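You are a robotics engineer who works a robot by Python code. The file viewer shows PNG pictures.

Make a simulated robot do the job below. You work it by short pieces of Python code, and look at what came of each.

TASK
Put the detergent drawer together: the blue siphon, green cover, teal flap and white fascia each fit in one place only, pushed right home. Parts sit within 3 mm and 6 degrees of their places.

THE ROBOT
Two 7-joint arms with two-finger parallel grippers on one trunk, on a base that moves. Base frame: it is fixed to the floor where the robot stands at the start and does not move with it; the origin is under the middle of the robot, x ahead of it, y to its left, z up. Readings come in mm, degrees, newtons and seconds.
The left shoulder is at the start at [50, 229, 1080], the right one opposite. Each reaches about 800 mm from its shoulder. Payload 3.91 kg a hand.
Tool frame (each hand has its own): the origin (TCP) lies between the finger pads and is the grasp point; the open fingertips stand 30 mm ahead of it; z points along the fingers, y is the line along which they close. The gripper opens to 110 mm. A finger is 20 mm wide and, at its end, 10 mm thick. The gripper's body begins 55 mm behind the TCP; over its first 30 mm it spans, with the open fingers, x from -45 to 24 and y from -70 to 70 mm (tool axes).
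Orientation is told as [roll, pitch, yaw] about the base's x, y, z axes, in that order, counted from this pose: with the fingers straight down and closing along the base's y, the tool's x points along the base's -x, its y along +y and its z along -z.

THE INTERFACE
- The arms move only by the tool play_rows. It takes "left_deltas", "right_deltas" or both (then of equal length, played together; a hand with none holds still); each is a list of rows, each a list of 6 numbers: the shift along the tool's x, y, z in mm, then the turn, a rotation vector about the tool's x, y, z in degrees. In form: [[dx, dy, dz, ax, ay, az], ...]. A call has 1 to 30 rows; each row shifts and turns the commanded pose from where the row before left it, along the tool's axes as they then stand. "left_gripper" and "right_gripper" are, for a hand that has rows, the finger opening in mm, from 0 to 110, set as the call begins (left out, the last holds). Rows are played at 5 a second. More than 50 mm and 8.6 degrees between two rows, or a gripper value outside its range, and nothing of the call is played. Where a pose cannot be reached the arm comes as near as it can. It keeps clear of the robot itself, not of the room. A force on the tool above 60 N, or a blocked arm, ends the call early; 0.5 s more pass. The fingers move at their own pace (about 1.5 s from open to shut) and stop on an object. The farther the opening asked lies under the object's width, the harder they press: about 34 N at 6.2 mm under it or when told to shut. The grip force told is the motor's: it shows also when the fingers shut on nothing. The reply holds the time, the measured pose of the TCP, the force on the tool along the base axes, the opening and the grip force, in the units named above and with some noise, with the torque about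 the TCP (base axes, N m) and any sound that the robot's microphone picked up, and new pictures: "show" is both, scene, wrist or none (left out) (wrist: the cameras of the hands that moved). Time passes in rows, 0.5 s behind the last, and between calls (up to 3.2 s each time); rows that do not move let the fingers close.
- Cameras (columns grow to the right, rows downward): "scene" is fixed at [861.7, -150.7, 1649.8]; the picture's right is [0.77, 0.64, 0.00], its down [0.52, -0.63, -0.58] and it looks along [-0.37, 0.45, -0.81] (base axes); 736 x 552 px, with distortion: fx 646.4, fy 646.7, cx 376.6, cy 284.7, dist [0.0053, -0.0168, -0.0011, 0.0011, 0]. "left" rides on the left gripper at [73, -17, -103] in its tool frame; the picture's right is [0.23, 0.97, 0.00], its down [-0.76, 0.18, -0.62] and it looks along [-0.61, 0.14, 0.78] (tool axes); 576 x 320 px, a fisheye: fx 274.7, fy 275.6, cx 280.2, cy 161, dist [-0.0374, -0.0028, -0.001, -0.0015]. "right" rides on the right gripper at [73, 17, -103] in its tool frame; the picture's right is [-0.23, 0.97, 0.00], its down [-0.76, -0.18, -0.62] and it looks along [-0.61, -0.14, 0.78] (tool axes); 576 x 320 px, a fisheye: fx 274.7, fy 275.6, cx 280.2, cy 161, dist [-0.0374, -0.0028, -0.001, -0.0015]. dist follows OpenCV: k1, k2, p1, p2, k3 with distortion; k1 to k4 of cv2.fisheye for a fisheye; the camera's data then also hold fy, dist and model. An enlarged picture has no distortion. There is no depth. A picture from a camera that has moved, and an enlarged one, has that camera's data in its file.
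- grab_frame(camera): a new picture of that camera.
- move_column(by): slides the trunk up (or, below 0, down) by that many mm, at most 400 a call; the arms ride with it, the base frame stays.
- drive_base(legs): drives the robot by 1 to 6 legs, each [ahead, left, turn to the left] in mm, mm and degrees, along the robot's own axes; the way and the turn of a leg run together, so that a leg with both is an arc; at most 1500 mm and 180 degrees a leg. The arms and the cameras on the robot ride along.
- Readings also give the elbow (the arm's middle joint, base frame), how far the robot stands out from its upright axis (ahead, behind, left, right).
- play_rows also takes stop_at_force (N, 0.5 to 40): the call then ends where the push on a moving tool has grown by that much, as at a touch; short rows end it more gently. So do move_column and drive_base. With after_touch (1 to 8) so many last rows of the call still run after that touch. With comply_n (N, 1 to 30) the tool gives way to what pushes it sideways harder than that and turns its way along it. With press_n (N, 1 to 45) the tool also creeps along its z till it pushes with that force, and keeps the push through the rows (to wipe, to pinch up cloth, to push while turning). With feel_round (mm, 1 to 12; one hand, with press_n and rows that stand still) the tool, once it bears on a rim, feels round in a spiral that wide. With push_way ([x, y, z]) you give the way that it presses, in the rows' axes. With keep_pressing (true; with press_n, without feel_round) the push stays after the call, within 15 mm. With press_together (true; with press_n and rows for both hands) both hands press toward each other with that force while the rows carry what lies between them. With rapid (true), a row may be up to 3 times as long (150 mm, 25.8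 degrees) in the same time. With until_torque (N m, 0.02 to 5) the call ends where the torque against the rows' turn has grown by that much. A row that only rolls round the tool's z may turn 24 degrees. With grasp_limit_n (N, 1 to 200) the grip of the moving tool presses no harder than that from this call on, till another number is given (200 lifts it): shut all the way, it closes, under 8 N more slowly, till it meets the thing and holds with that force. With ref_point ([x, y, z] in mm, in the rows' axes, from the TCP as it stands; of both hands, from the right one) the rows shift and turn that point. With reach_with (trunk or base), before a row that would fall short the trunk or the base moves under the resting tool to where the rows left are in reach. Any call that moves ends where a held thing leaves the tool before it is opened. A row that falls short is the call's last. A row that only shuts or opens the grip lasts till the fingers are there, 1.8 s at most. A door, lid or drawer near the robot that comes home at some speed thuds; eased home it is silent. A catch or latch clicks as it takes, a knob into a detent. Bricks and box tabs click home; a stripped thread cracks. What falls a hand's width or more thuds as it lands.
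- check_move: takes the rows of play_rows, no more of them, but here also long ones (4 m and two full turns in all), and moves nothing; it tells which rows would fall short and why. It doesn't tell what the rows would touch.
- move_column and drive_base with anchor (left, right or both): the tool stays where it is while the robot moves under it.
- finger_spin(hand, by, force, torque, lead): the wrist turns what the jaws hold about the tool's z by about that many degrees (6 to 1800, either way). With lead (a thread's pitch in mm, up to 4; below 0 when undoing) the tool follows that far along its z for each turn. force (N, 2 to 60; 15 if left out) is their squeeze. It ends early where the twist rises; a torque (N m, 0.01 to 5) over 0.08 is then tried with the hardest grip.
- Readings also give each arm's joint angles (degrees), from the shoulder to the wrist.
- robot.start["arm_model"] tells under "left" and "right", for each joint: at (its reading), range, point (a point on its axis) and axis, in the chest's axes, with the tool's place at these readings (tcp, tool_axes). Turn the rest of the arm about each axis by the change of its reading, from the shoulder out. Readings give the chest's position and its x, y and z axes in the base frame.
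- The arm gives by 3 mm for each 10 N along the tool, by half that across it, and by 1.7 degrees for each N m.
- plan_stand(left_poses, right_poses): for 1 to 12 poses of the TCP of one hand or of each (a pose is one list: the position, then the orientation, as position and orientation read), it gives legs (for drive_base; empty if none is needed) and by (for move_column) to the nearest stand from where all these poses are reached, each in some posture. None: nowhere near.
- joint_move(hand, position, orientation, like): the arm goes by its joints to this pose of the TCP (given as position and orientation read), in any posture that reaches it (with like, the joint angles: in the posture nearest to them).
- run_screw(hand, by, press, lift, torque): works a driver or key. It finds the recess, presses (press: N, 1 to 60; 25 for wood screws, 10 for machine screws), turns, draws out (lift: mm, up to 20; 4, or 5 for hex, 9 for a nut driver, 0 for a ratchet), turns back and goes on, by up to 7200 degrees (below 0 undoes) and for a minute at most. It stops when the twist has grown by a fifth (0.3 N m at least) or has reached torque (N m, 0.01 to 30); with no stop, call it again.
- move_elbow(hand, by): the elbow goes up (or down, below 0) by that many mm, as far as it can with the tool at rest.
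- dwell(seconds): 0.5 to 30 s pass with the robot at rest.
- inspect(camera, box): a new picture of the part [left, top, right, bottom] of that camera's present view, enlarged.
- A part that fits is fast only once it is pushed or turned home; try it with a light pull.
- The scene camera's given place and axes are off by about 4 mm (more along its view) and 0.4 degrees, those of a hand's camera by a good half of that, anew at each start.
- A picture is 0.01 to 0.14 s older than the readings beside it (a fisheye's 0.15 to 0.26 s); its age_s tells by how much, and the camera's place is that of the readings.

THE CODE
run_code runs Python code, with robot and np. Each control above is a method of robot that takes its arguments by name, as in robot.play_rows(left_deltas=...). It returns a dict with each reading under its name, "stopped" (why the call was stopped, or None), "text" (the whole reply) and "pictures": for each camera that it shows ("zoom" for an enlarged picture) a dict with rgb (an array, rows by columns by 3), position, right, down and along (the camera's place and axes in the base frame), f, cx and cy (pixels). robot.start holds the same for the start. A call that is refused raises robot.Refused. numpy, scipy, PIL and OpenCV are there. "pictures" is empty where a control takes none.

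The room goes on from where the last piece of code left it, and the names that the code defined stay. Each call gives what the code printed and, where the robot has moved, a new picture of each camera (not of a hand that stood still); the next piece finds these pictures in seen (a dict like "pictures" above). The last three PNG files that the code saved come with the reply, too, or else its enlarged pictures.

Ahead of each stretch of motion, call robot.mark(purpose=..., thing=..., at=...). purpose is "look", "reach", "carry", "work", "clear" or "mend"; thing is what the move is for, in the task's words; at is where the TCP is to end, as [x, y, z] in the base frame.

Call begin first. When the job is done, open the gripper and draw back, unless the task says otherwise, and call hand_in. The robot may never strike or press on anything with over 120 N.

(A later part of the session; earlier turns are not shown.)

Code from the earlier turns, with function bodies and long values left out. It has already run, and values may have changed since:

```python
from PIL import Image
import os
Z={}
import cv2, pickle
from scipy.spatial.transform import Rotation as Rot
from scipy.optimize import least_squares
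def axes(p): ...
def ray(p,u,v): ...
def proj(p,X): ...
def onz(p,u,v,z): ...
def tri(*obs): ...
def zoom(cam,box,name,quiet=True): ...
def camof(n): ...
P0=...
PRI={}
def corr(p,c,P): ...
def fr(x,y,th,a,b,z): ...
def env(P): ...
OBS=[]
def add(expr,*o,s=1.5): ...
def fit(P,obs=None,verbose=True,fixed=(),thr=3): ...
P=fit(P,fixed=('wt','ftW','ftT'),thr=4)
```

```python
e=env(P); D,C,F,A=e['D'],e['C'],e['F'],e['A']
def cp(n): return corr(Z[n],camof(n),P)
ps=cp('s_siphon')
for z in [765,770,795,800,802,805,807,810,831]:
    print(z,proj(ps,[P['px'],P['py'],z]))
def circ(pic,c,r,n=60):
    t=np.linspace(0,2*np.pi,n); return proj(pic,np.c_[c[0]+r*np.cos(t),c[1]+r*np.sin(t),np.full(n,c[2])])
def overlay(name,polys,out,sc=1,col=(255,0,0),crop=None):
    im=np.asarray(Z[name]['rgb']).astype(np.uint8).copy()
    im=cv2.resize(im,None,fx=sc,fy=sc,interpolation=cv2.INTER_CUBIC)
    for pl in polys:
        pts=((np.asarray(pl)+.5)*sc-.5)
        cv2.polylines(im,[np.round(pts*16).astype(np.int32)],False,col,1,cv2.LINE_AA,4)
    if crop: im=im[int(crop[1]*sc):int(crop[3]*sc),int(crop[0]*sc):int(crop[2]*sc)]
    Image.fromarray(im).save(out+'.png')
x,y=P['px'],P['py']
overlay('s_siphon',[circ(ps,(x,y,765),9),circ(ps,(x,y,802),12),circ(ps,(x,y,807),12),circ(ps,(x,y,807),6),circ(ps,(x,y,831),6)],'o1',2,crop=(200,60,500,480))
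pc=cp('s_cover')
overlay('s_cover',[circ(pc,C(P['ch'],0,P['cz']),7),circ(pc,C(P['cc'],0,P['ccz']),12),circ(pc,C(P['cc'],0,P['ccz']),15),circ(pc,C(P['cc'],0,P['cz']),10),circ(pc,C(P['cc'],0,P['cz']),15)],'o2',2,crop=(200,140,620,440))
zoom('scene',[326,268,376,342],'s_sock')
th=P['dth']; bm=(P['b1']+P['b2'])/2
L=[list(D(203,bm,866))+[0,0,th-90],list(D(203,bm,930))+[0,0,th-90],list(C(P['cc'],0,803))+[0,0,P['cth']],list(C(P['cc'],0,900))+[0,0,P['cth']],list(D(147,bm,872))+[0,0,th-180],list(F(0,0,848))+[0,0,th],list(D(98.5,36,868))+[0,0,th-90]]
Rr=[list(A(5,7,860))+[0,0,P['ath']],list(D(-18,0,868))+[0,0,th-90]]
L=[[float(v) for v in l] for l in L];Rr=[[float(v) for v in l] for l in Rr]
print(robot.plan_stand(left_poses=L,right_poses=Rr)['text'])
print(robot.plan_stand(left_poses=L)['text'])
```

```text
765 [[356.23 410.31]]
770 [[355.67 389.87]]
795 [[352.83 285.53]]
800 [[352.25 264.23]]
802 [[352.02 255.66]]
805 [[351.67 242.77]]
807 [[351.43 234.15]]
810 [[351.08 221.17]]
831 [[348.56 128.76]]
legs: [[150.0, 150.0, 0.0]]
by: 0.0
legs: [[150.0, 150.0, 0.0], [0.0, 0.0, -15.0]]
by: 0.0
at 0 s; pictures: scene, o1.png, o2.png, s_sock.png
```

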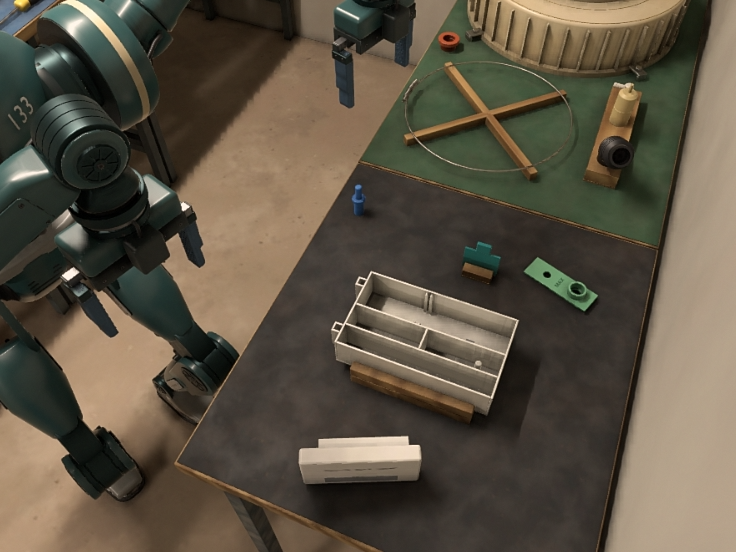

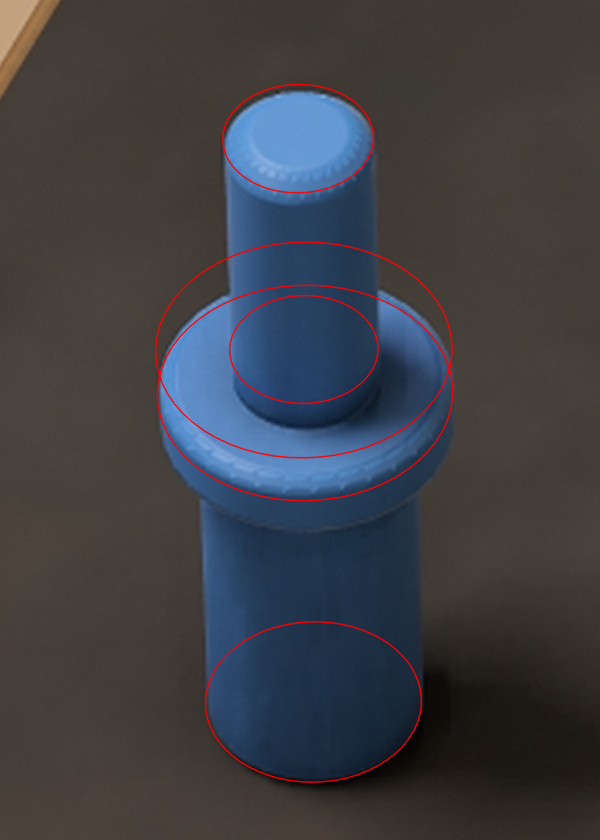

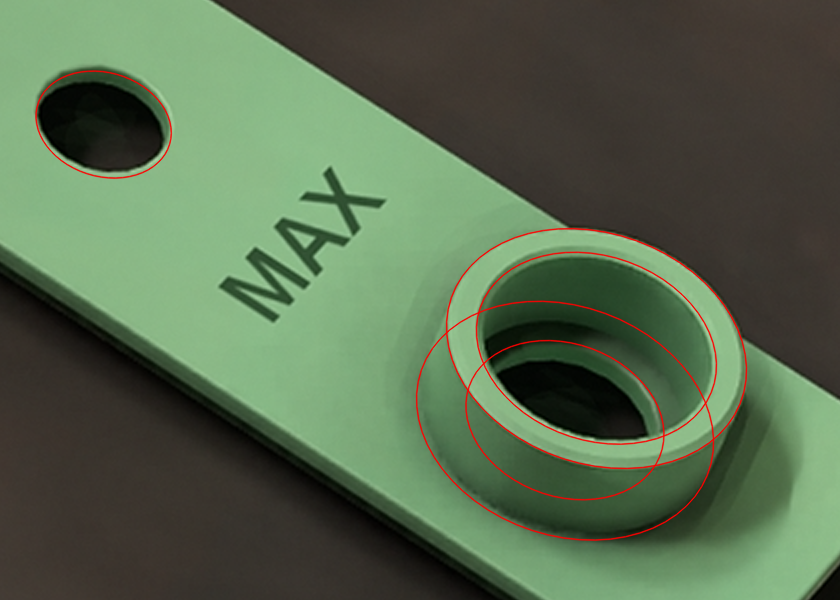

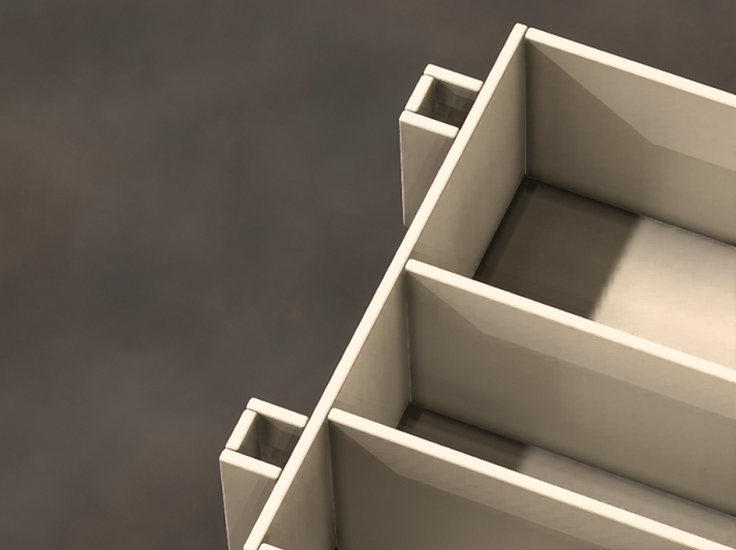

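```python
from scipy.interpolate import PchipInterpolator
from scipy.spatial.transform import Slerp
R0=np.diag([-1.,1,-1])
def Rof(o): return Rot.from_euler('xyz',o,degrees=True).as_matrix()@R0
def oof(R): return Rot.from_matrix(R@R0).as_euler('xyz',degrees=True)
ST=dict(robot.start)
def upd(r,show=True):
    for k,v in r.items():
        if k not in('pictures',): ST[k]=v
    if show: print(r['text'])
    return r
def pose(h): return np.array(ST[h+'_position'],float),np.array(ST[h+'_orientation'],float)
def rows_from(poses,p0,o0):
    R=Rof(o0);p=np.array(p0,float);rows=[]
    for q,o in poses:
        R2=Rof(o)
        rows.append([float(v) for v in np.r_[R.T@(np.array(q)-p),Rot.from_matrix(R.T@R2).as_rotvec(degrees=True)]])
        R,p=R2,np.array(q,float)
    return rows
def path(h,wps,n=None,v=38,w=7.5,start=None):
    """smooth eased path through waypoints [(pos,[r,p,y]),...]; yaw is taken as given (unwrapped)"""
    p0,o0=pose(h) if start is None else start
    o0=np.array(o0,float); o1=o0.copy()
    X=[np.r_[p0,o0]]+[np.r_[np.array(p,float),np.array(o,float)] for p,o in wps]
    X=np.array(X)
    seg=np.array([max(np.linalg.norm(b[:3]-a[:3])/v,np.linalg.norm(b[3:]-a[3:])/w,1e-3) for a,b in zip(X[:-1],X[1:])])
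    s=np.r_[0,np.cumsum(seg)]
    f=PchipInterpolator(s,X) if len(X)>2 else (lambda t:X[0]+np.outer(t/s[-1],X[1]-X[0]))
    ss=np.linspace(0,s[-1],400);Y=f(ss)
    c=np.r_[0,np.cumsum(np.maximum(np.linalg.norm(np.diff(Y[:,:3],axis=0),axis=1)/v,np.linalg.norm(np.diff(Y[:,3:],axis=0),axis=1)/w)+1e-9)]
    if n is None: n=int(np.ceil(c[-1]))+3
    k=min(3,n/2); t=np.arange(n)+.5
    vel=np.minimum(1,np.minimum(t,n-t)/k); u=np.cumsum(vel)/vel.sum()
    Y=f(np.interp(u*c[-1],c,ss))
    return rows_from([(y[:3],y[3:]) for y in Y],p0,o0)
def go(h,wps,grip=None,n=None,v=38,w=7.5,show=False,**kw):
    rows=path(h,wps,n,v,w)
    a={h+'_deltas':rows}
    if grip is not None: a[h+'_gripper']=grip
    r=upd(robot.play_rows(**a,**kw),show)
    if not show: brief(h,r)
    return r
def brief(h,r):
    print('t',r['time'],'stopped',r['stopped'],h,r[h+'_position'],r[h+'_orientation'],'F',r[h+'_ft_force'],'T',r[h+'_torque'],'open',r[h+'_opening'],r[h+'_gripper_force'])
    known=('time','left_','right_','trunk','robot x','stands','chest')
    for l in r['text'].split('\n'):
        if l and not l.startswith(known): print('  >',l)
tgt=[P['px'],P['py'],890.]
rows=path('left',[(tgt,[0,0,0])])
print(len(rows),robot.check_move(left_deltas=rows)['text'])
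robot.mark(purpose='reach',thing='blue siphon',at=[P['px'],P['py'],837.])
r=go('left',[(tgt,[0,0,0])],grip=40,show=True)
```

```text
9 every row is in reach
time: 2.2
left_position: [321.7, 453.8, 888.9]
left_orientation: [0.0, 0.1, 0.0]
left_ft_force: [0.3, 0.2, -0.5]
left_torque: [0.04, -0.02, -0.03]
left_opening: 40.5
left_gripper_force: 0.0
left_joint angles: [22.8, 104.5, -32.2, 117.0, 98.2, -76.3, 19.3]
left_elbow: [42.1, 530.9, 1147.1]
right_position: [415.8, 10.2, 1095.3]
right_orientation: [0.0, 0.0, 0.0]
right_ft_force: [-0.6, 0.8, 0.0]
right_torque: [-0.02, 0.02, -0.02]
right_opening: 110.0
right_gripper_force: 0.0
right_joint angles: [105.1, 8.5, -70.8, 82.8, -76.7, 112.6, -100.5]
right_elbow: [346.5, -257.4, 1163.5]
left joints allow a turn about the tool's z of: [190.0, -180.0]
trunk travel left (down, up): [-300.0, 203.0]
robot x, y, heading: [3.2, -1.2, -0.1]
stands out: [461.0, 295.0, 596.0, 321.0]
chest position: [0.0, -1.2, 1079.2]
chest axes: [[1.0, 0.0, -0.0001], [0.0, 1.0, 0.0], [0.0001, 0.0, 1.0]]
at 2 s; pictures: scene, left
```

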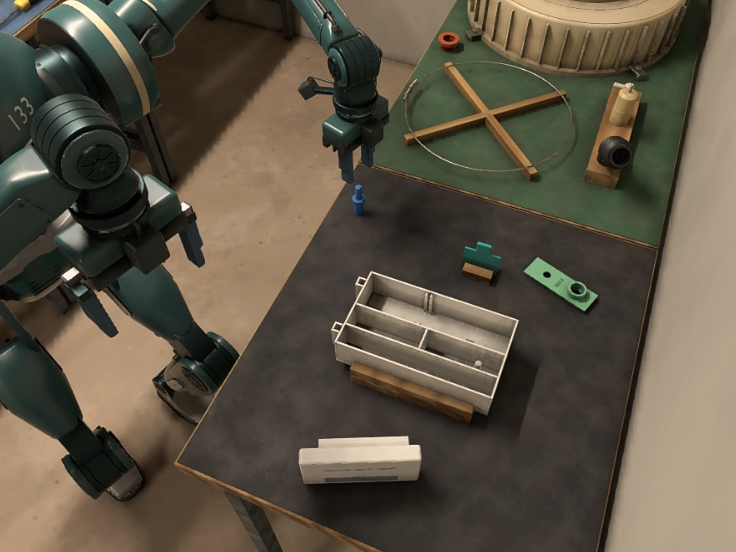

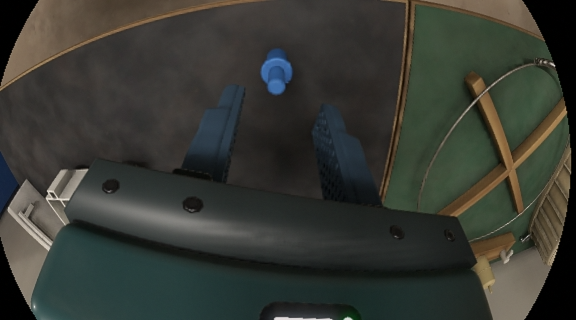

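```python
r=upd(robot.grab_frame(camera='left'),False); brief('left',r)
zoom('left',[210,30,350,170],'l_s1')
zoom('scene',[320,140,400,225],'s_s1')
zoom('left',[10,160,110,260],'l_s2')
def tool(h,pts,st=None):
    p,o=pose(h) if st is None else st
    return p+np.atleast_2d(pts)@Rof(o).T
def fingers(h,st=None,op=None):
    op=ST[h+'_opening'] if op is None else op
    out=[]
    for s in(-1,1):
        a,b=s*op/2,s*(op/2+10)
        out.append(tool(h,[[10,a,0],[10,a,30],[-10,a,30],[-10,a,0]],st)); out.append(tool(h,[[10,a,30],[10,b,30],[-10,b,30],[-10,a,30]],st))
    return out
for n in ['l_s1','s_s1']:
    pc=cp(n); x,y=P['px'],P['py']
    overlay(n,[proj(pc,f) for f in fingers('left')]+[circ(pc,(x,y,765),9),circ(pc,(x,y,804.5),12),circ(pc,(x,y,831),4)],'o_'+n,1.5)
POSES={'l_s1':pose('left'),'s_s1':pose('left')}
```

```text
Traceback (most recent call last):
  File "code12", line 2, in <module>
    r=upd(robot.grab_frame(camera='left'),False); brief('left',r)
                                                  ~~~~~^^^^^^^^^^
  File "code11", line 45, in brief
    print('t',r['time'],'stopped',r['stopped'],h,r[h+'_position'],r[h+'_orientation'],'F',r[h+'_ft_force'],'T',r[h+'_torque'],'open',r[h+'_opening'],r[h+'_gripper_force'])
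              ~^^^^^^^^
KeyError: 'time'
at 2 s; pictures: none, as the robot has not moved
```

```python
print(r.keys(), r['text'])
zoom('left',[210,30,350,170],'l_s1')
zoom('scene',[320,140,400,225],'s_s1')
zoom('left',[10,160,110,260],'l_s2')
def tool(h,pts,st=None):
    p,o=pose(h) if st is None else st
    return p+np.atleast_2d(pts)@Rof(o).T
def fingers(h,st=None,op=None):
    op=ST[h+'_opening'] if op is None else op
    out=[]
    for s in(-1,1):
        a,b=s*op/2,s*(op/2+10)
        out.append(tool(h,[[10,a,0],[10,a,30],[-10,a,30],[-10,a,0]],st)); out.append(tool(h,[[10,a,30],[10,b,30],[-10,b,30],[-10,a,30]],st))
    return out
for n in ['l_s1','s_s1']:
    pc=cp(n); x,y=P['px'],P['py']
    overlay(n,[proj(pc,f) for f in fingers('left')]+[circ(pc,(x,y,765),9),circ(pc,(x,y,804.5),12),circ(pc,(x,y,831),4)],'o_'+n,1.5)
POSES={'l_s1':pose('left'),'s_s1':pose('left')}
print(Z['l_s1']['position'],tool('left',[73,-17,-103]))
```

```text
dict_keys(['stopped', 'text', 'taken', 'pictures']) taken
[247.1 437.3 992.5] [[248.88 436.8  992.03]]
at 2 s; pictures: l_s2.png, o_l_s1.png, o_s_s1.png
```

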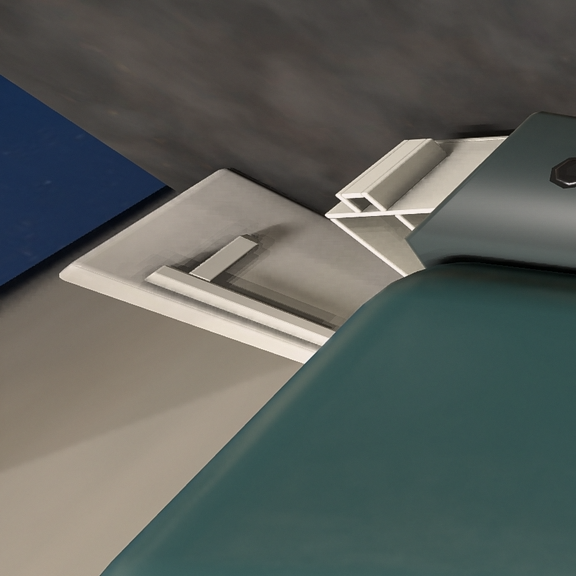

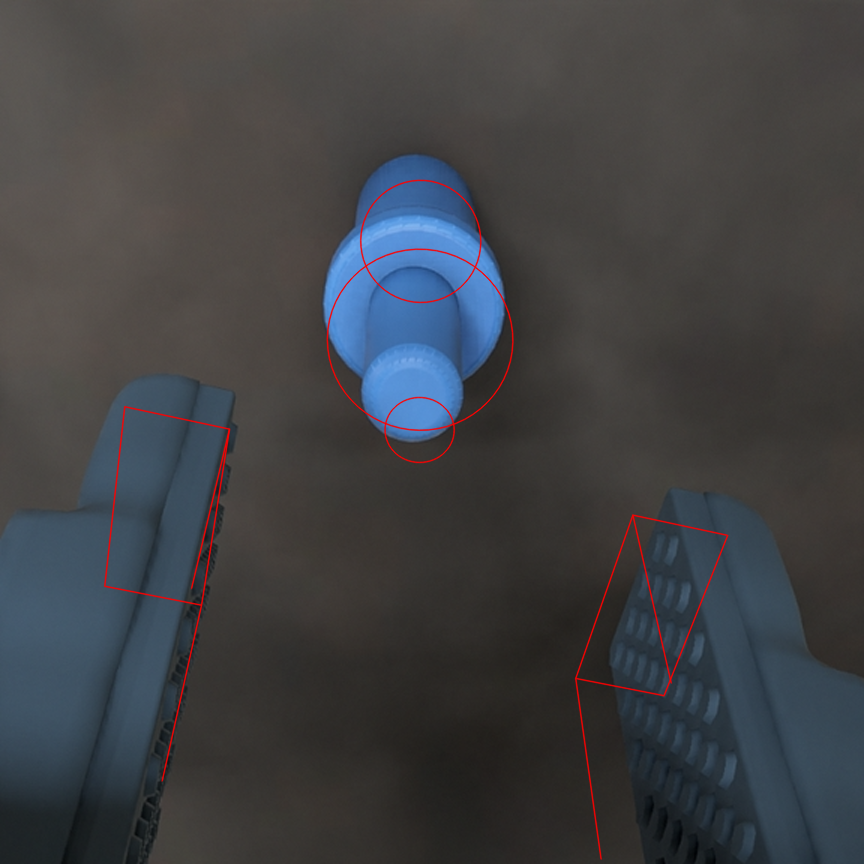

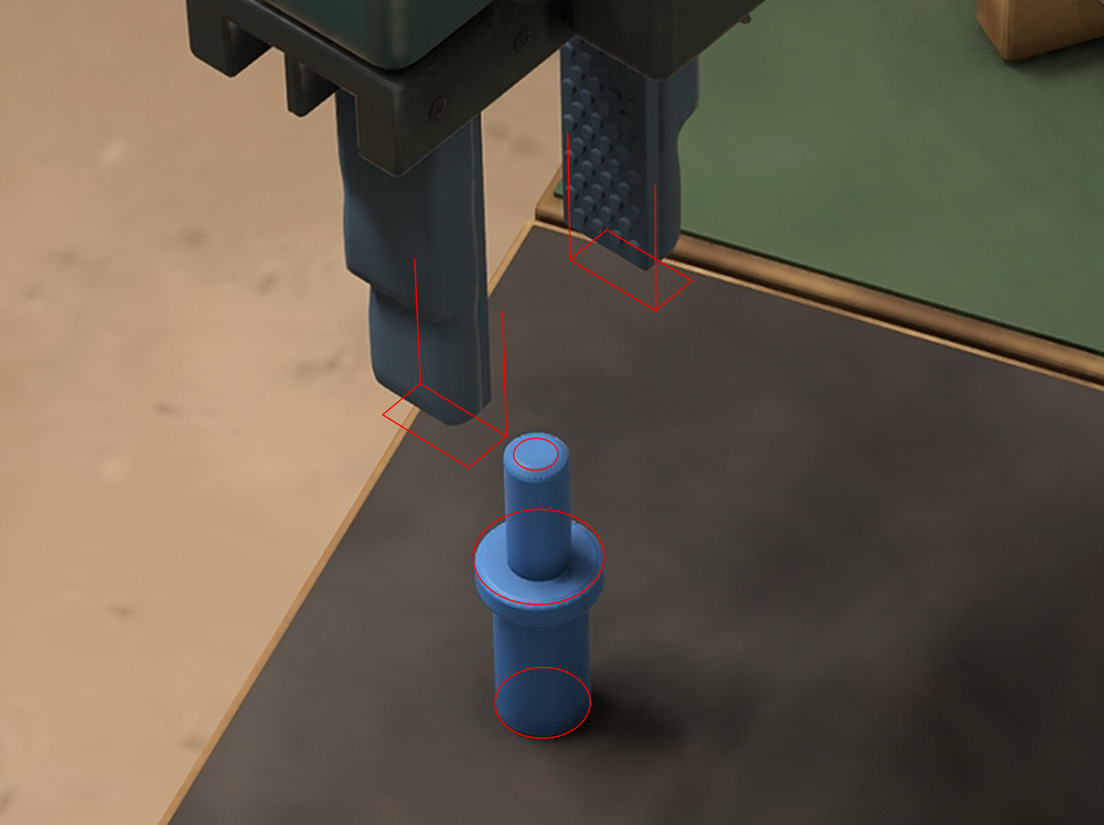

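```python
r=upd(robot.dwell(seconds=0.5),False); brief('left',r); print(r['chest position'],r['robot x, y, heading'])
g=robot.grab_frame(camera='left')['pictures']['left']
print(g['position'],tool('left',[73,-17,-103]),g['right'],g['down'],g['along'])
p,o=pose('left'); print('cam in tool',(g['position']-p)@Rof(o)); print(Rof(o).T@axes(g)*100)
g=robot.grab_frame(camera='right')['pictures']['right']
p,o=pose('right'); print('cam in tool',(g['position']-p)@Rof(o)); print(Rof(o).T@axes(g)*100)
for h in ['left','right']:
    g=robot.start['pictures'][h]; p,o=np.array(robot.start[h+'_position']),robot.start[h+'_orientation']
    print(h,'start cam in tool',(g['position']-p)@Rof(o))
zoom('left',[215,75,265,125],'l_t1')
zoom('left',[300,95,350,145],'l_t2')
zoom('scene',[332,150,382,200],'s_t1')
```

```text
t 2.7 stopped None left [321.7, 453.7, 889.2] [0.0, 0.1, 0.0] F [-0.4, -1.0, -0.2] T [0.0, 0.04, 0.02] open 40.5 0.2
[0.0, -1.2, 1079.2] [3.2, -1.2, -0.1]
[247.2 437.1 992.8] [[248.88 436.7  992.33]] [-0.23  0.97  0.  ] [0.76 0.18 0.62] [ 0.61  0.14 -0.78]
cam in tool [  74.68  -16.6  -103.47]
[[ 22.82 -76.07 -60.76]
 [ 97.36  17.78  14.31]
 [ -0.08 -62.42  78.12]]
cam in tool [  73.4   18.2 -104.3]
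[[-22.66 -76.09 -60.8 ]
 [ 97.4  -17.7  -14.15]
 [  0.01 -62.42  78.12]]
left start cam in tool [  72.28  -15.3  -103.57]
right start cam in tool [  73.4   18.3 -104.3]
at 3 s; pictures: scene, l_t1.png, l_t2.png, s_t1.png
```

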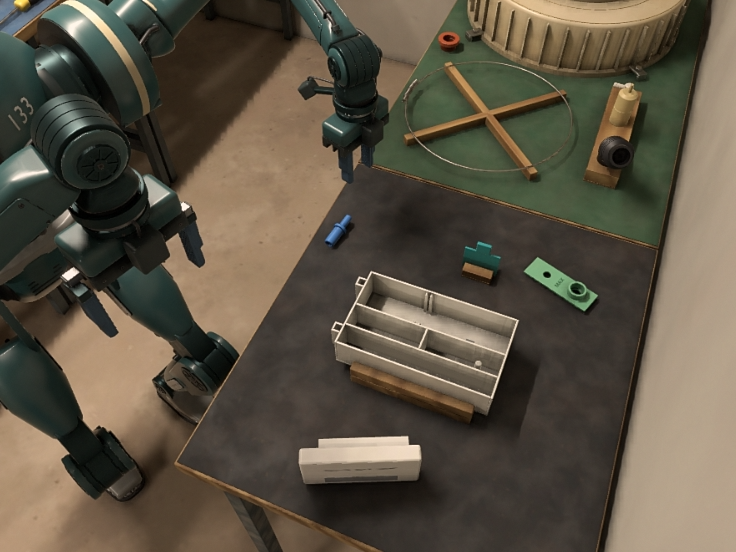

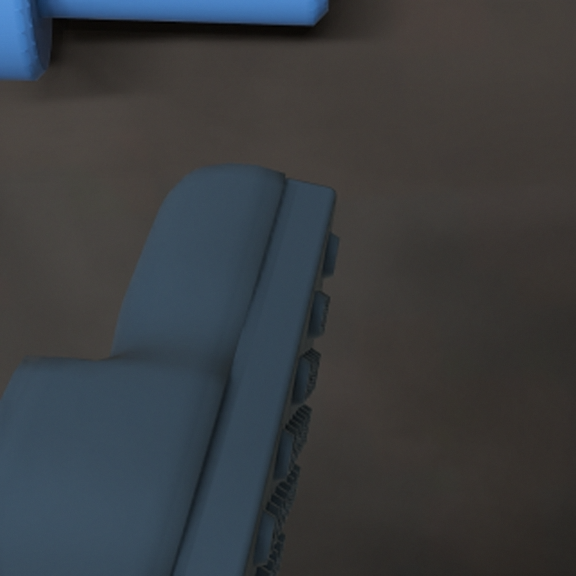

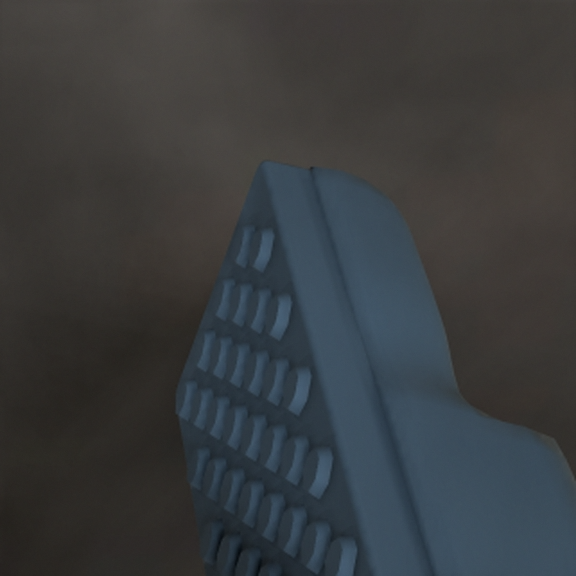

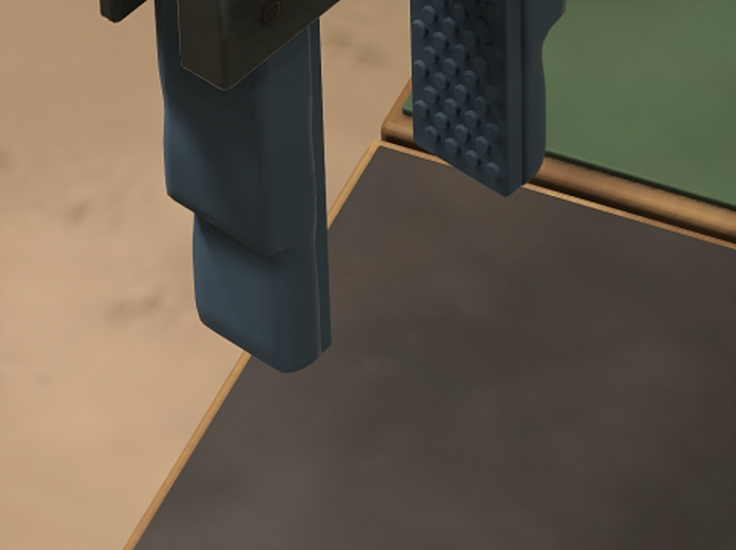

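```python
G=robot.grab_frame(camera='left')['pictures']['left']
Image.fromarray(np.asarray(G['rgb']).astype(np.uint8)).resize((1152,640)).save('l_full.png')
zoom('scene',[310,205,370,255],'s_s2')
zoom('left',[160,20,280,120],'l_s3')
print(r['text'])
```

```text
time: 2.7
left_position: [321.7, 453.7, 889.2]
left_orientation: [0.0, 0.1, 0.0]
left_ft_force: [-0.4, -1.0, -0.2]
left_mean force: [0.18, -0.06, 0.26]
left_torque: [0.0, 0.04, 0.02]
left_opening: 40.5
left_gripper_force: 0.2
left_joint angles: [22.8, 104.5, -32.2, 117.0, 98.2, -76.3, 19.3]
left_elbow: [42.1, 530.9, 1147.1]
right_position: [415.8, 10.2, 1095.3]
right_orientation: [0.0, 0.0, 0.0]
right_ft_force: [0.5, 0.6, -0.2]
right_mean force: [-0.34, 0.26, -0.1]
right_torque: [-0.01, 0.04, 0.02]
right_opening: 110.0
right_gripper_force: 0.0
right_joint angles: [105.1, 8.5, -70.8, 82.8, -76.7, 112.6, -100.5]
right_elbow: [346.5, -257.4, 1163.5]
trunk travel left (down, up): [-300.0, 203.0]
robot x, y, heading: [3.2, -1.2, -0.1]
stands out: [461.0, 295.0, 596.0, 321.0]
chest position: [0.0, -1.2, 1079.2]
chest axes: [[1.0, 0.0, 0.0], [0.0, 1.0, 0.0], [0.0, 0.0, 1.0]]
at 3 s; pictures: l_full.png, s_s2.png, l_s3.png
```

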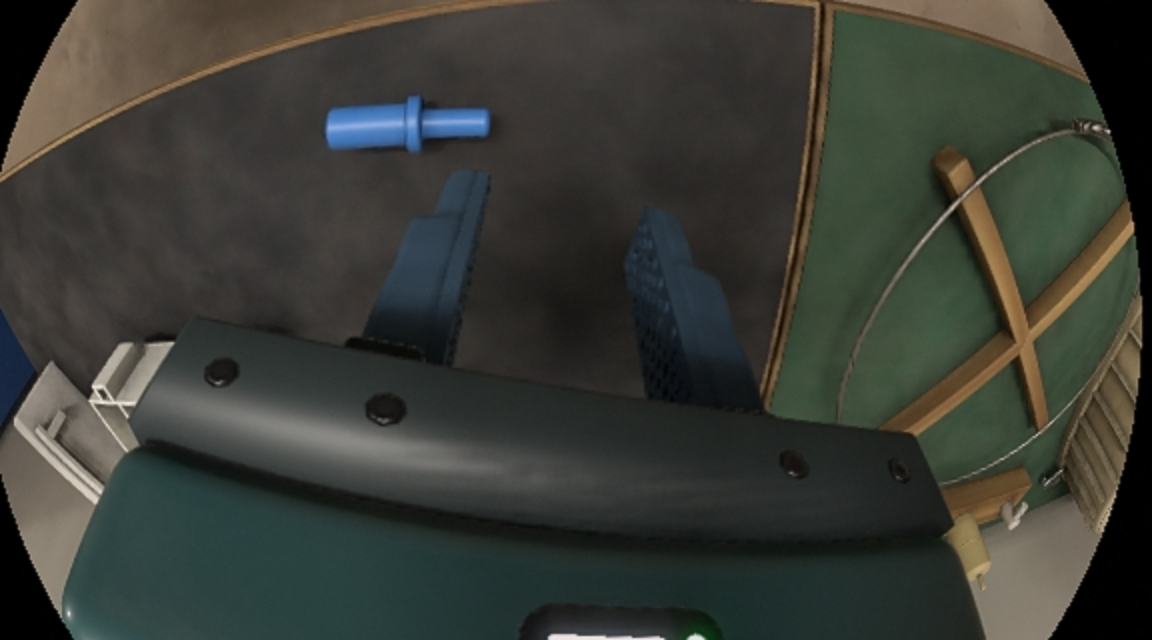

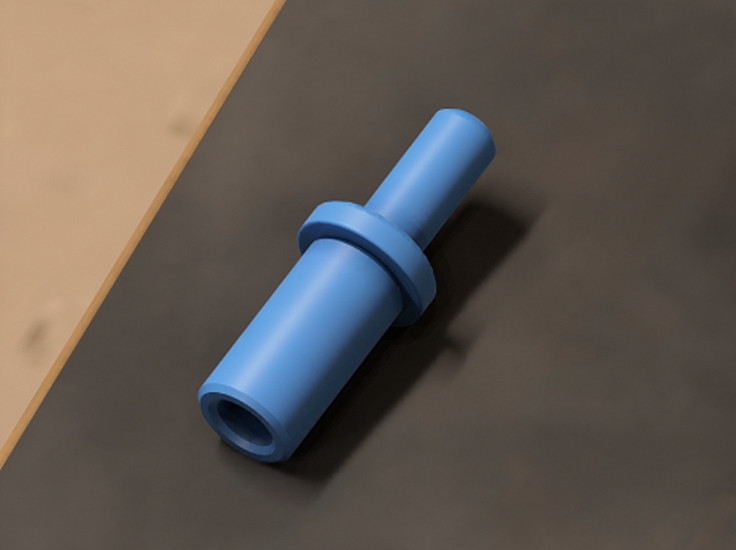

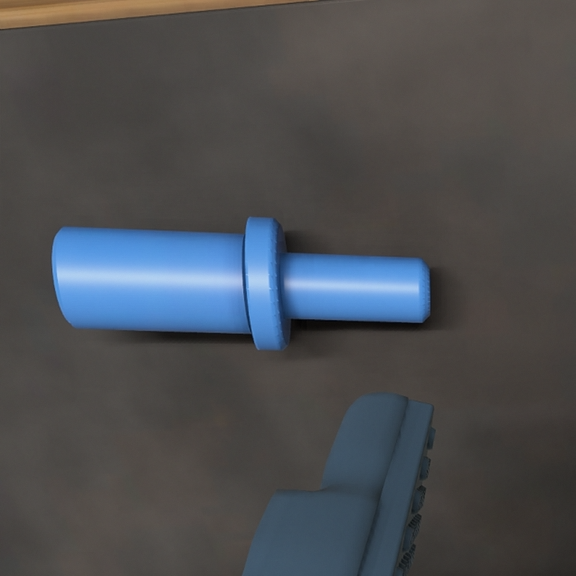

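```python
zoom('scene',[310,205,370,255],'s_s3')
print('change',np.abs(np.asarray(Z['s_s3']['rgb'],float)-np.asarray(Z['s_s2']['rgb'],float)).mean())
os.remove('s_s3.png')
zoom('right',[160,110,210,160],'r_t1')
zoom('right',[370,68,420,118],'r_t2')
zoom('scene',[70,210,220,345],'s_t2')
```

```text
change 0.7993642951251647
at 3 s; pictures: r_t1.png, r_t2.png, s_t2.png
```

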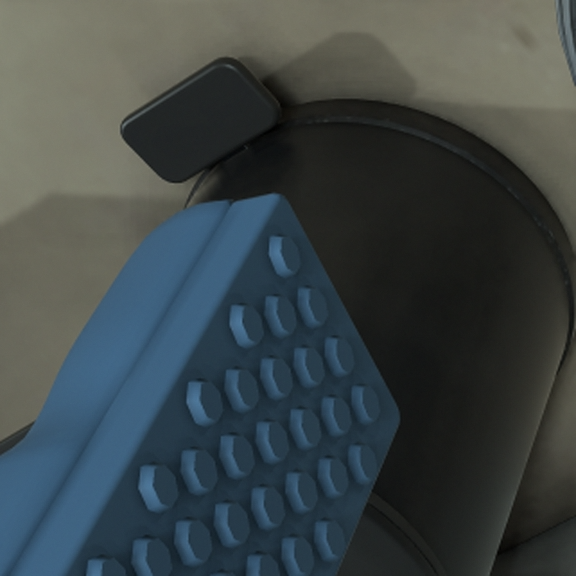

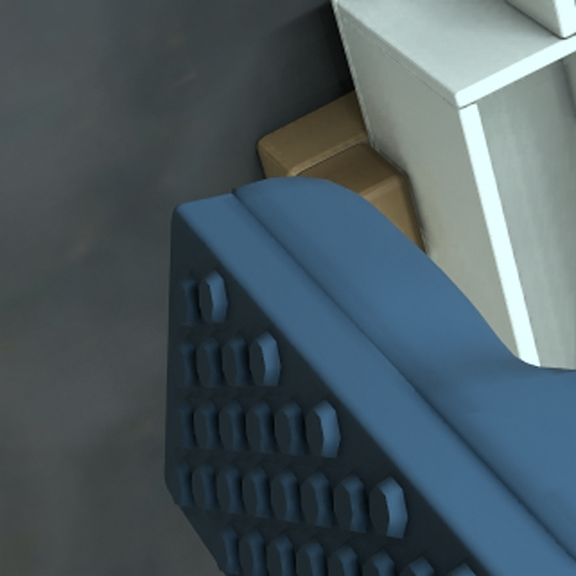

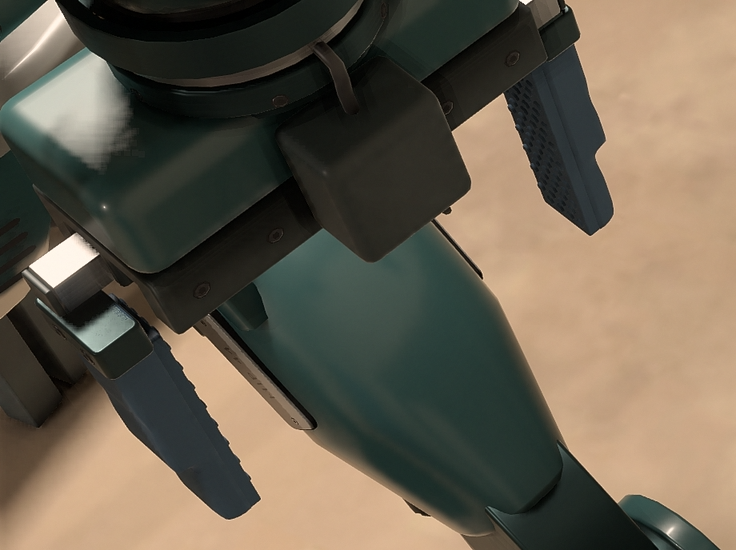

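```python
RM={'l':None,'r':None}
def mountR(c):
    s=1 if c=='l' else -1
    a=np.radians(13.15)*s; 
    right=np.array([np.sin(a),np.cos(a),0]); h=np.array([np.cos(a),-np.sin(a),0]); e_=np.arcsin(0.6242)
    along=-h*np.sin(e_)+np.array([0,0,np.cos(e_)]); down=np.cross(along,right)
    return np.array([right,down,along]).T
print(mountR('l')*100,mountR('r')*100)
MT={'l':np.array([73.,-17,-103]),'r':np.array([73.,17,-103])}
GRP={}
for n in Z:
    if n[0]=='r': GRP[n]='gR0'
    if n[0]=='l': GRP[n]='gL1' if n in('l_s1','l_s2','l_s3','l_t1','l_t2') else 'gL0'
def newgrp(g,s=0.8):
    for k in 'xyz': P.setdefault(g+'_'+k,0.); PRI[g+'_'+k]=(0,s)
for g in set(GRP.values()): newgrp(g)
def goff(n,Q):
    g=GRP.get(n); return np.array([Q[g+'_x'],Q[g+'_y'],Q[g+'_z']]) if g else np.zeros(3)
_TT={}
def toolT(n):
    key=(n,id(Z[n]))
    if key not in _TT:
        c=n[0]; R=axes(Z[n])@mountR(c).T; _TT[key]=(Z[n]['position']-R@MT[c],R)
    return _TT[key]
def cpq(n,Q):
    pc=corr(Z[n],camof(n),Q); pc['position']=pc['position']+goff(n,Q); return pc
def cp(n): return cpq(n,P)
_env=env
def env(Q):
    e=_env(Q)
    def T(n,x,y,z):
        p,R=toolT(n); return p+goff(n,Q)+R@np.array([x,y,z])
    e['T']=T
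    def S(s):  # lying siphon, s from tube mouth
        t,el=np.radians(Q['sth']),np.radians(5.0)
        return np.array([Q['sx'],Q['sy'],Q['zT']+8.85])+s*np.array([np.cos(t)*np.cos(el),np.sin(t)*np.cos(el),np.sin(el)])
    e['S']=S
    return e
def fit(P,obs=None,verbose=True,fixed=('wt','ftW','ftT'),thr=4,only=None):
    obs=OBS if obs is None else obs
    keys=[k for k in P if k not in fixed]
    names=sorted({o[2] for o in obs}); IDX={n:[i for i,o in enumerate(obs) if o[2]==n] for n in names}
    UV=np.array([o[3:5] for o in obs],float); SG=np.array([o[5] for o in obs])[:,None]
    def res(x,det=False):
        Q=dict(P); Q.update(zip(keys,x)); e=env(Q)
        out=np.zeros((len(obs),2))
        for n in names:
            out[IDX[n]]=proj(cpq(n,Q),np.array([eval(obs[i][1],e) for i in IDX[n]]))-UV[IDX[n]]
        if det: return out
        return np.r_[(out/SG).ravel(),[(Q[k]-m)/s for k,(m,s) in PRI.items() if k in Q],[(Q[k]-P[k])/300 for k in keys]]
    sol=least_squares(res,[P[k] for k in keys],loss='soft_l1',f_scale=2.,x_scale='jac',max_nfev=25)
    Q=dict(P); Q.update(zip(keys,map(float,sol.x)))
    sd=np.sqrt(np.diag(np.linalg.pinv(sol.jac.T@sol.jac)))
    out=res(sol.x,True)
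    if verbose:
        print('; '.join(f'{k}={Q[k]:.2f}±{s:.1f}' for k,s in zip(keys,sd) if only is None or k.startswith(only)))
        print('rms',np.sqrt((out**2).mean()))
        for o,r in zip(obs,out):
            if np.linalg.norm(r)>thr: print('  ',o[0],o[2],r)
    return Q
P.update(fw=10.,fo=1.,fzz=30.,sx=345.,sy=370.,sth=103.,sL=66.)
PRI.update(fw=(10,.5),fo=(1,1),fzz=(30,.3))
add("T('l_t2',fw,20.25+fo,fzz)",('l_t2',263,159),('s_t1',413,145),s=2.5)
add("T('l_t2',-fw,20.25+fo,fzz)",('l_t2',174,402),('s_t1',508,198),s=2.5)
add("T('l_t1',fw,-20.25-fo,fzz)",('l_t1',338,187),s=2.5)
add("T('l_t1',-fw,-20.25-fo,fzz)",('s_t1',331,348),s=2.5)
add("T('l_d1',fw,-55-fo,fzz)",('l_d1',488,292),s=2.5)
add("T('l_d1',-fw,-55-fo,fzz)",('l_d1',489,444),s=2.5)
add("T('r_t1',fw,-55-fo,fzz)",('r_t1',281,191),s=2.5)
add("T('r_t1',-fw,-55-fo,fzz)",('r_t1',402,415),('s_t2',261,499),s=2.5)
add("T('r_t1',fw,55+fo,fzz)",('r_t2',171,205),('s_t2',543,199),s=2.5)
add("T('r_t1',-fw,55+fo,fzz)",('r_t2',163,486),('s_t2',589,236),s=2.5)
add('V(px,py,pz)',('l_s1',274.5,267),s=2)
add('V(px,py,zT+1)',('l_s1',277.5,143),('s_siphon',357,407),s=3)
add('D(0,-W/2,zt)',('l_s2',326,216),s=2)
add('D(-sa,-sbo,szt)',('l_s2',335,196),s=2)
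add('D(-sa,-sbi,szt)',('l_s2',364,195),s=2)
add('D(-sa,-sbo,szb)',('l_s2',403,140),s=2)
add('D(-sa,-sbi,szb)',('l_s2',431,139),s=2)
add('A(ao-abW/2,aT/2,abz)',('l_s2',143,279),s=2)
add('A(pg1-pgw/2,aT/2+pgb,pgz)',('l_s2',241,235),s=2)
add('A(-aW/2,aT/2,zT)',('l_s2',223,167),s=3)
add('S(0)',('s_s2',243,426),('l_s3',63,277),s=2.5)
add('S(sL)',('s_s2',469,134),('l_s3',430,291),s=4)
import time; t0=time.time()
P=fit(P); print(time.time()-t0)
```

```text
[[ 22.75 -76.08 -60.78]
 [ 97.38  17.77  14.2 ]
 [  0.   -62.42  78.13]] [[-22.75 -76.08 -60.78]
 [ 97.38 -17.77 -14.2 ]
 [  0.   -62.42  78.13]]
dx=484.46±0.7; dy=255.27±0.6; dth=17.50±0.1; L=238.68±0.7; W=139.54±0.4; zt=834.39±1.0; zb=780.40±1.2; sa=13.65±0.2; sbo=52.44±0.2; sbi=37.80±0.2; szt=834.85±1.0; szb=794.92±1.1; cx=691.34±1.1; cy=544.31±1.0; cth=-2.49±0.2; cL=119.73±0.4; cW=42.28±0.3; cz=768.66±1.2; ch=-26.37±0.3; cc=29.91±0.3; ccz=781.43±1.3; fx=568.85±0.8; fy=483.61±0.8; fth=17.44±0.2; fW=60.14±0.2; fT=2.92±0.2; fz=811.88±1.1; ftz=831.93±1.2; fzb=763.66±1.2; px=322.39±0.7; py=453.15±0.6; pz=828.24±1.0; zT=762.82±1.2; ax=645.89±1.0; ay=82.51±0.8; ath=41.88±0.1; aW=158.76±0.6; aT=21.77±0.4; az=836.33±1.1; abW=119.84±0.5; abD=14.19±0.3; abz=830.85±1.1; s_tx=2.92±1.7; s_ty=0.48±1.6; s_tz=2.44±2.3; s_rx=0.29±0.1; s_ry=-0.02±0.1; s_rz=-0.29±0.1; l_tx=-0.19±0.3; l_ty=2.83±0.4; l_tz=1.32±0.6; l_rx=-0.17±0.1; l_ry=0.04±0.1; l_rz=-0.00±0.1; r_tx=-2.05±0.2; r_ty=0.17±0.3; r_tz=5.87±0.5; r_rx=0.14±0.1; r_ry=0.05±0.1; r_rz=-0.03±0.1; ao=4.96±0.3; pg1=-39.58±0.4; pg2=50.66±0.6; pgw=9.34±0.4; pgb=13.30±0.4; pgf=4.73±0.5; pgz=798.21±1.2; abT=4.16±0.6; b1=3.87±0.2; b2=-34.44±0.2; ad=117.93±0.4; spa=203.78±0.7; spz=819.49±1.4; ra1=94.99±0.5; ra2=102.79±0.6; rb=66.02±0.5; rz=831.42±1.2; gR0_x=0.16±0.6; gR0_y=-0.63±0.8; gR0_z=-0.17±0.7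; gL0_x=-1.37±0.7; gL0_y=0.27±0.6; gL0_z=-1.29±0.8; gL1_x=0.84±0.7; gL1_y=0.20±0.6; gL1_z=1.95±0.9; fw=9.84±0.1; fo=1.02±0.1; fzz=29.99±0.3; sx=338.22±1.1; sy=354.54±0.9; sth=100.19±0.8; sL=70.72±1.3
rms 2.149204602163371
   D(-sa,sbi,szt) r_d1 [-6.25  3.72]
   D(-sa,-sbo,szt) r_d1 [-3.78  2.25]
   F(-fW/2,-fT/2,fz) r_p1 [-0.37  4.47]
   F(0,0,ftz) l_parts [-4.27  2.95]
   F(-fW/2,-fT/2,fzb) l_parts [ 6.88 -3.95]
   A(ao-abW/2,aT/2+abD,abz) r_f1 [1.88 5.18]
   A(aW/2,-aT/2,az) s_fascia [-1.99  6.42]
   T('l_t2',-fw,20.25+fo,fzz) l_t2 [ 0.82 -5.77]
   V(px,py,zT+1) l_s1 [2.04 7.49]
   V(px,py,zT+1) s_siphon [-2.13 -4.  ]
   S(0) s_s2 [ 1.93 13.91]
   S(0) l_s3 [  4.01 -15.48]
   S(sL) s_s2 [ 3.34 -7.37]
   S(sL) l_s3 [-11.28  -0.5 ]
19.075912714004517
at 3 s; pictures: none, as the robot has not moved
```

```python
OBS[:]=[o for o in OBS if not o[0].startswith('S(') and not o[0].startswith('V(px,py,zT')]
FIX=('wt','ftW','ftT','sx','sy','sth','sL')
P=fit(P,fixed=FIX,only=('d','z','s_','l_','r_','g','p'))
a,ra=tri((cp('s_s2'),243,426),(cp('l_s3'),63,277)); b,rb_=tri((cp('s_s2'),469,134),(cp('l_s3'),430,291))
print(a,ra,b,rb_,np.linalg.norm(b-a))
def ring(c,u,r,n=50):
    u=np.array(u)/np.linalg.norm(u); e1=np.cross(u,[0.3,0.1,1.]); e1/=np.linalg.norm(e1); e2=np.cross(u,e1)
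    t=np.linspace(0,2*np.pi,n)[:,None]; return c+r*(np.cos(t)*e1+np.sin(t)*e2)
def siphon_rings(a,u): return [ring(a+u*s,u,r) for s,r in[(0,7.5),(1.5,9),(33.5,9),(33.5,12),(38,12),(39.5,6),(64,6),(66,4)]]
u=(b-a)/np.linalg.norm(b-a)
for n in['s_s2','l_s3']: overlay(n,[proj(cp(n),q) for q in siphon_rings(a,u)],'o_'+n,1.5)
```

```text
dx=484.43±0.7; dy=255.38±0.6; dth=17.50±0.1; zt=833.95±1.0; zb=779.91±1.2; px=322.27±0.7; py=453.36±0.7; pz=827.99±1.1; zT=761.43±1.4; s_tx=3.79±1.8; s_ty=0.33±1.6; s_tz=1.63±2.3; s_rx=0.27±0.1; s_ry=-0.06±0.1; s_rz=-0.28±0.1; l_tx=-0.31±0.3; l_ty=2.93±0.4; l_tz=1.41±0.7; l_rx=-0.13±0.1; l_ry=0.09±0.1; l_rz=0.01±0.1; r_tx=-2.02±0.3; r_ty=0.23±0.3; r_tz=5.92±0.5; r_rx=0.17±0.1; r_ry=0.04±0.1; r_rz=-0.03±0.1; pg1=-39.62±0.4; pg2=50.69±0.6; pgw=9.35±0.4; pgb=13.36±0.4; pgf=4.78±0.5; pgz=797.53±1.3; gR0_x=0.10±0.6; gR0_y=-0.68±0.8; gR0_z=-0.23±0.7; gL0_x=-1.35±0.7; gL0_y=0.31±0.6; gL0_z=-1.21±0.8; gL1_x=0.87±0.7; gL1_y=0.17±0.6; gL1_z=1.95±0.9
rms 1.513365019637359
   D(-sa,sbi,szt) r_d1 [-6.25  3.74]
   D(-sa,-sbo,szt) r_d1 [-3.72  2.28]
   F(-fW/2,-fT/2,fz) r_p1 [-0.4   4.42]
   F(0,0,ftz) l_parts [-4.21  2.95]
   F(-fW/2,-fT/2,fzb) l_parts [ 6.81 -3.93]
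   A(ao-abW/2,aT/2+abD,abz) r_f1 [1.85 5.16]
   A(-aW/2,-aT/2,az) r_f1 [-1.08 -3.87]
   A(aW/2,-aT/2,az) s_fascia [-2.07  6.34]
   T('l_t2',-fw,20.25+fo,fzz) l_t2 [ 0.86 -5.67]
   V(px,py,pz) l_s1 [4.58 1.24]
[339.18 354.58 775.83] [0.89 0.89] [325.41 424.98 775.25] [1.21 1.21] 71.73823551717223
at 3 s; pictures: o_s_s2.png, o_l_s3.png
```

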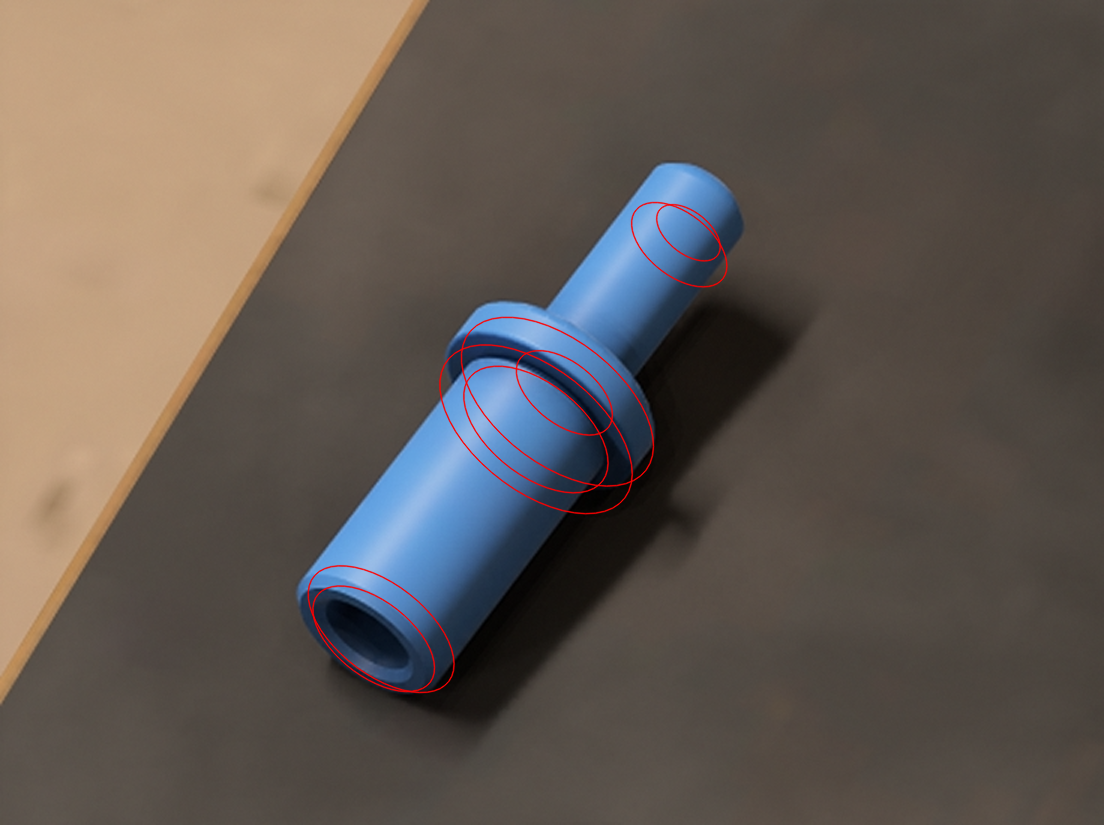

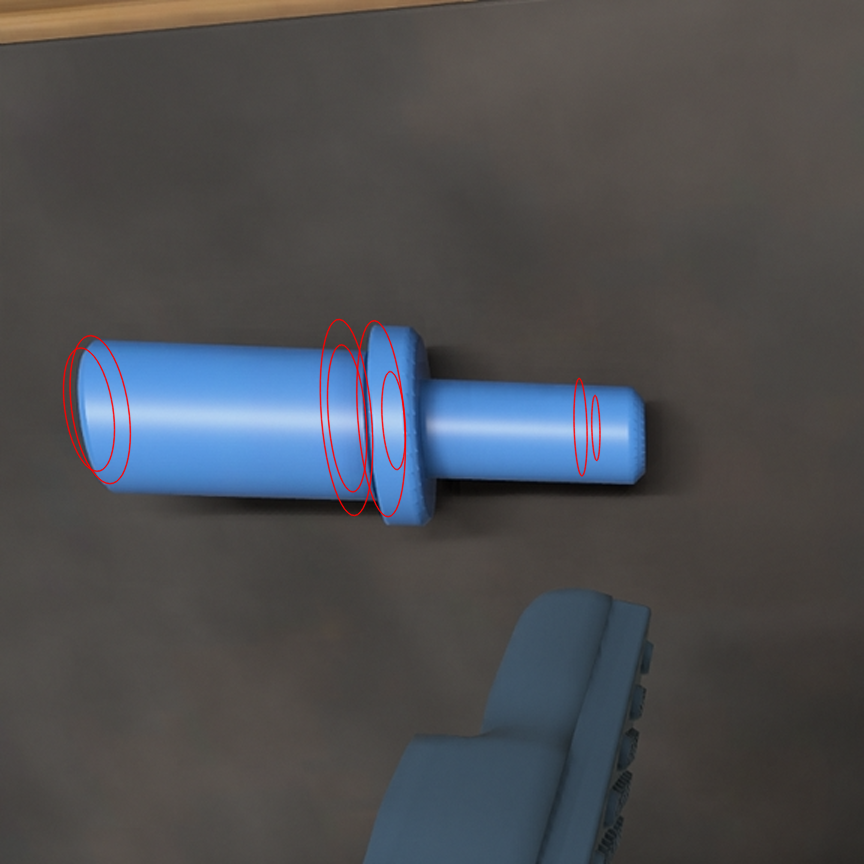

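```python
from scipy.spatial import ConvexHull
def blue_contour(n,thr=None,step=6,box=None):
    im=cv2.GaussianBlur(np.asarray(Z[n]['rgb']).astype(np.float32),(0,0),0.8)
    s=(im[...,2]-im[...,0])/(im[...,2]+im[...,0]+10)
    m=((s>0.16)&(im[...,2]>(thr or 45))).astype(np.uint8)
    if box is not None:
        k=np.zeros_like(m); k[box[1]:box[3],box[0]:box[2]]=1; m*=k
    cs,_=cv2.findContours(m,cv2.RETR_EXTERNAL,cv2.CHAIN_APPROX_NONE)
    return max(cs,key=cv2.contourArea)[::step,0].astype(float)
def sdist(pts,poly):
    eq=ConvexHull(poly).equations; return (pts@eq[:,:2].T+eq[:,2]).max(1)
SG0=dict(rt=9.,rf=12.,rs=6.,s1=37.5,s2=43.,Ls=70.)
def sip_secs(a,u,g):
    R=lambda s,r: ring(a+u*s,u,r,40)
    return [np.vstack([R(0,g['rt']-1.3),R(1.5,g['rt']),R(g['s1'],g['rt'])]),
            np.vstack([R(g['s1'],g['rf']),R(g['s2']-1.5,g['rf']),R(g['s2'],g['rf']-1.5)]),
            np.vstack([R(g['s2'],g['rs']),R(g['Ls']-1.7,g['rs']),R(g['Ls'],g['rs']-1.7)])]
def sil_res(pc,pts,a,u,g): return np.min([sdist(pts,proj(pc,s)) for s in sip_secs(a,u,g)],0)
def sil_polys(pc,a,u,g):
    out=[]
    for s in sip_secs(a,u,g):
        q=proj(pc,s); v=ConvexHull(q).vertices; out.append(q[np.r_[v,v[0]]])
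    return out
CT={'s_siphon':blue_contour('s_siphon'),'l_siphon':blue_contour('l_siphon'),'r_drawer':blue_contour('r_drawer',step=3,box=(390,140,560,240)),
    'l_s1':blue_contour('l_s1',box=(200,80,360,310)),'s_s2':blue_contour('s_s2'),'l_s3':blue_contour('l_s3',box=(30,190,460,370))}
def uvec(az,el): az,el=np.radians([az,el]); return np.array([np.cos(az)*np.cos(el),np.sin(az)*np.cos(el),np.sin(el)])
PC={n:cp(n) for n in CT}
def rs_(x):
    g=dict(zip(SG0,x[8:])); out=[]
    for n,c in CT.items():
        if n in('s_s2','l_s3'): out.append(sil_res(PC[n],c,x[3:6],uvec(x[6],x[7]),g)+.5)
        else: out.append(sil_res(PC[n],c,x[:3],np.array([0,0,1.]),g)+.5)
    return np.concatenate(out)
sol=least_squares(rs_,[322,453,759,339,355,772,101,4]+list(SG0.values()),loss='soft_l1')
print(sol.x,np.sqrt((sol.fun**2).mean())); xs=sol.x; SG=dict(zip(SG0,xs[8:]))
for n in['s_s2','l_s3']: overlay(n,sil_polys(PC[n],xs[3:6],uvec(*xs[6:8]),SG),'o_'+n,1.2)
overlay('s_siphon',sil_polys(PC['s_siphon'],xs[:3],np.array([0,0,1.]),SG),'o3',1.2)
```

```text
[322.3  453.33 760.19 338.84 355.79 777.45 101.03   0.68   9.06  12.2    6.01  38.08  40.82  68.93] 5.392980396014244
at 3 s; pictures: o_s_s2.png, o_l_s3.png, o3.png
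```

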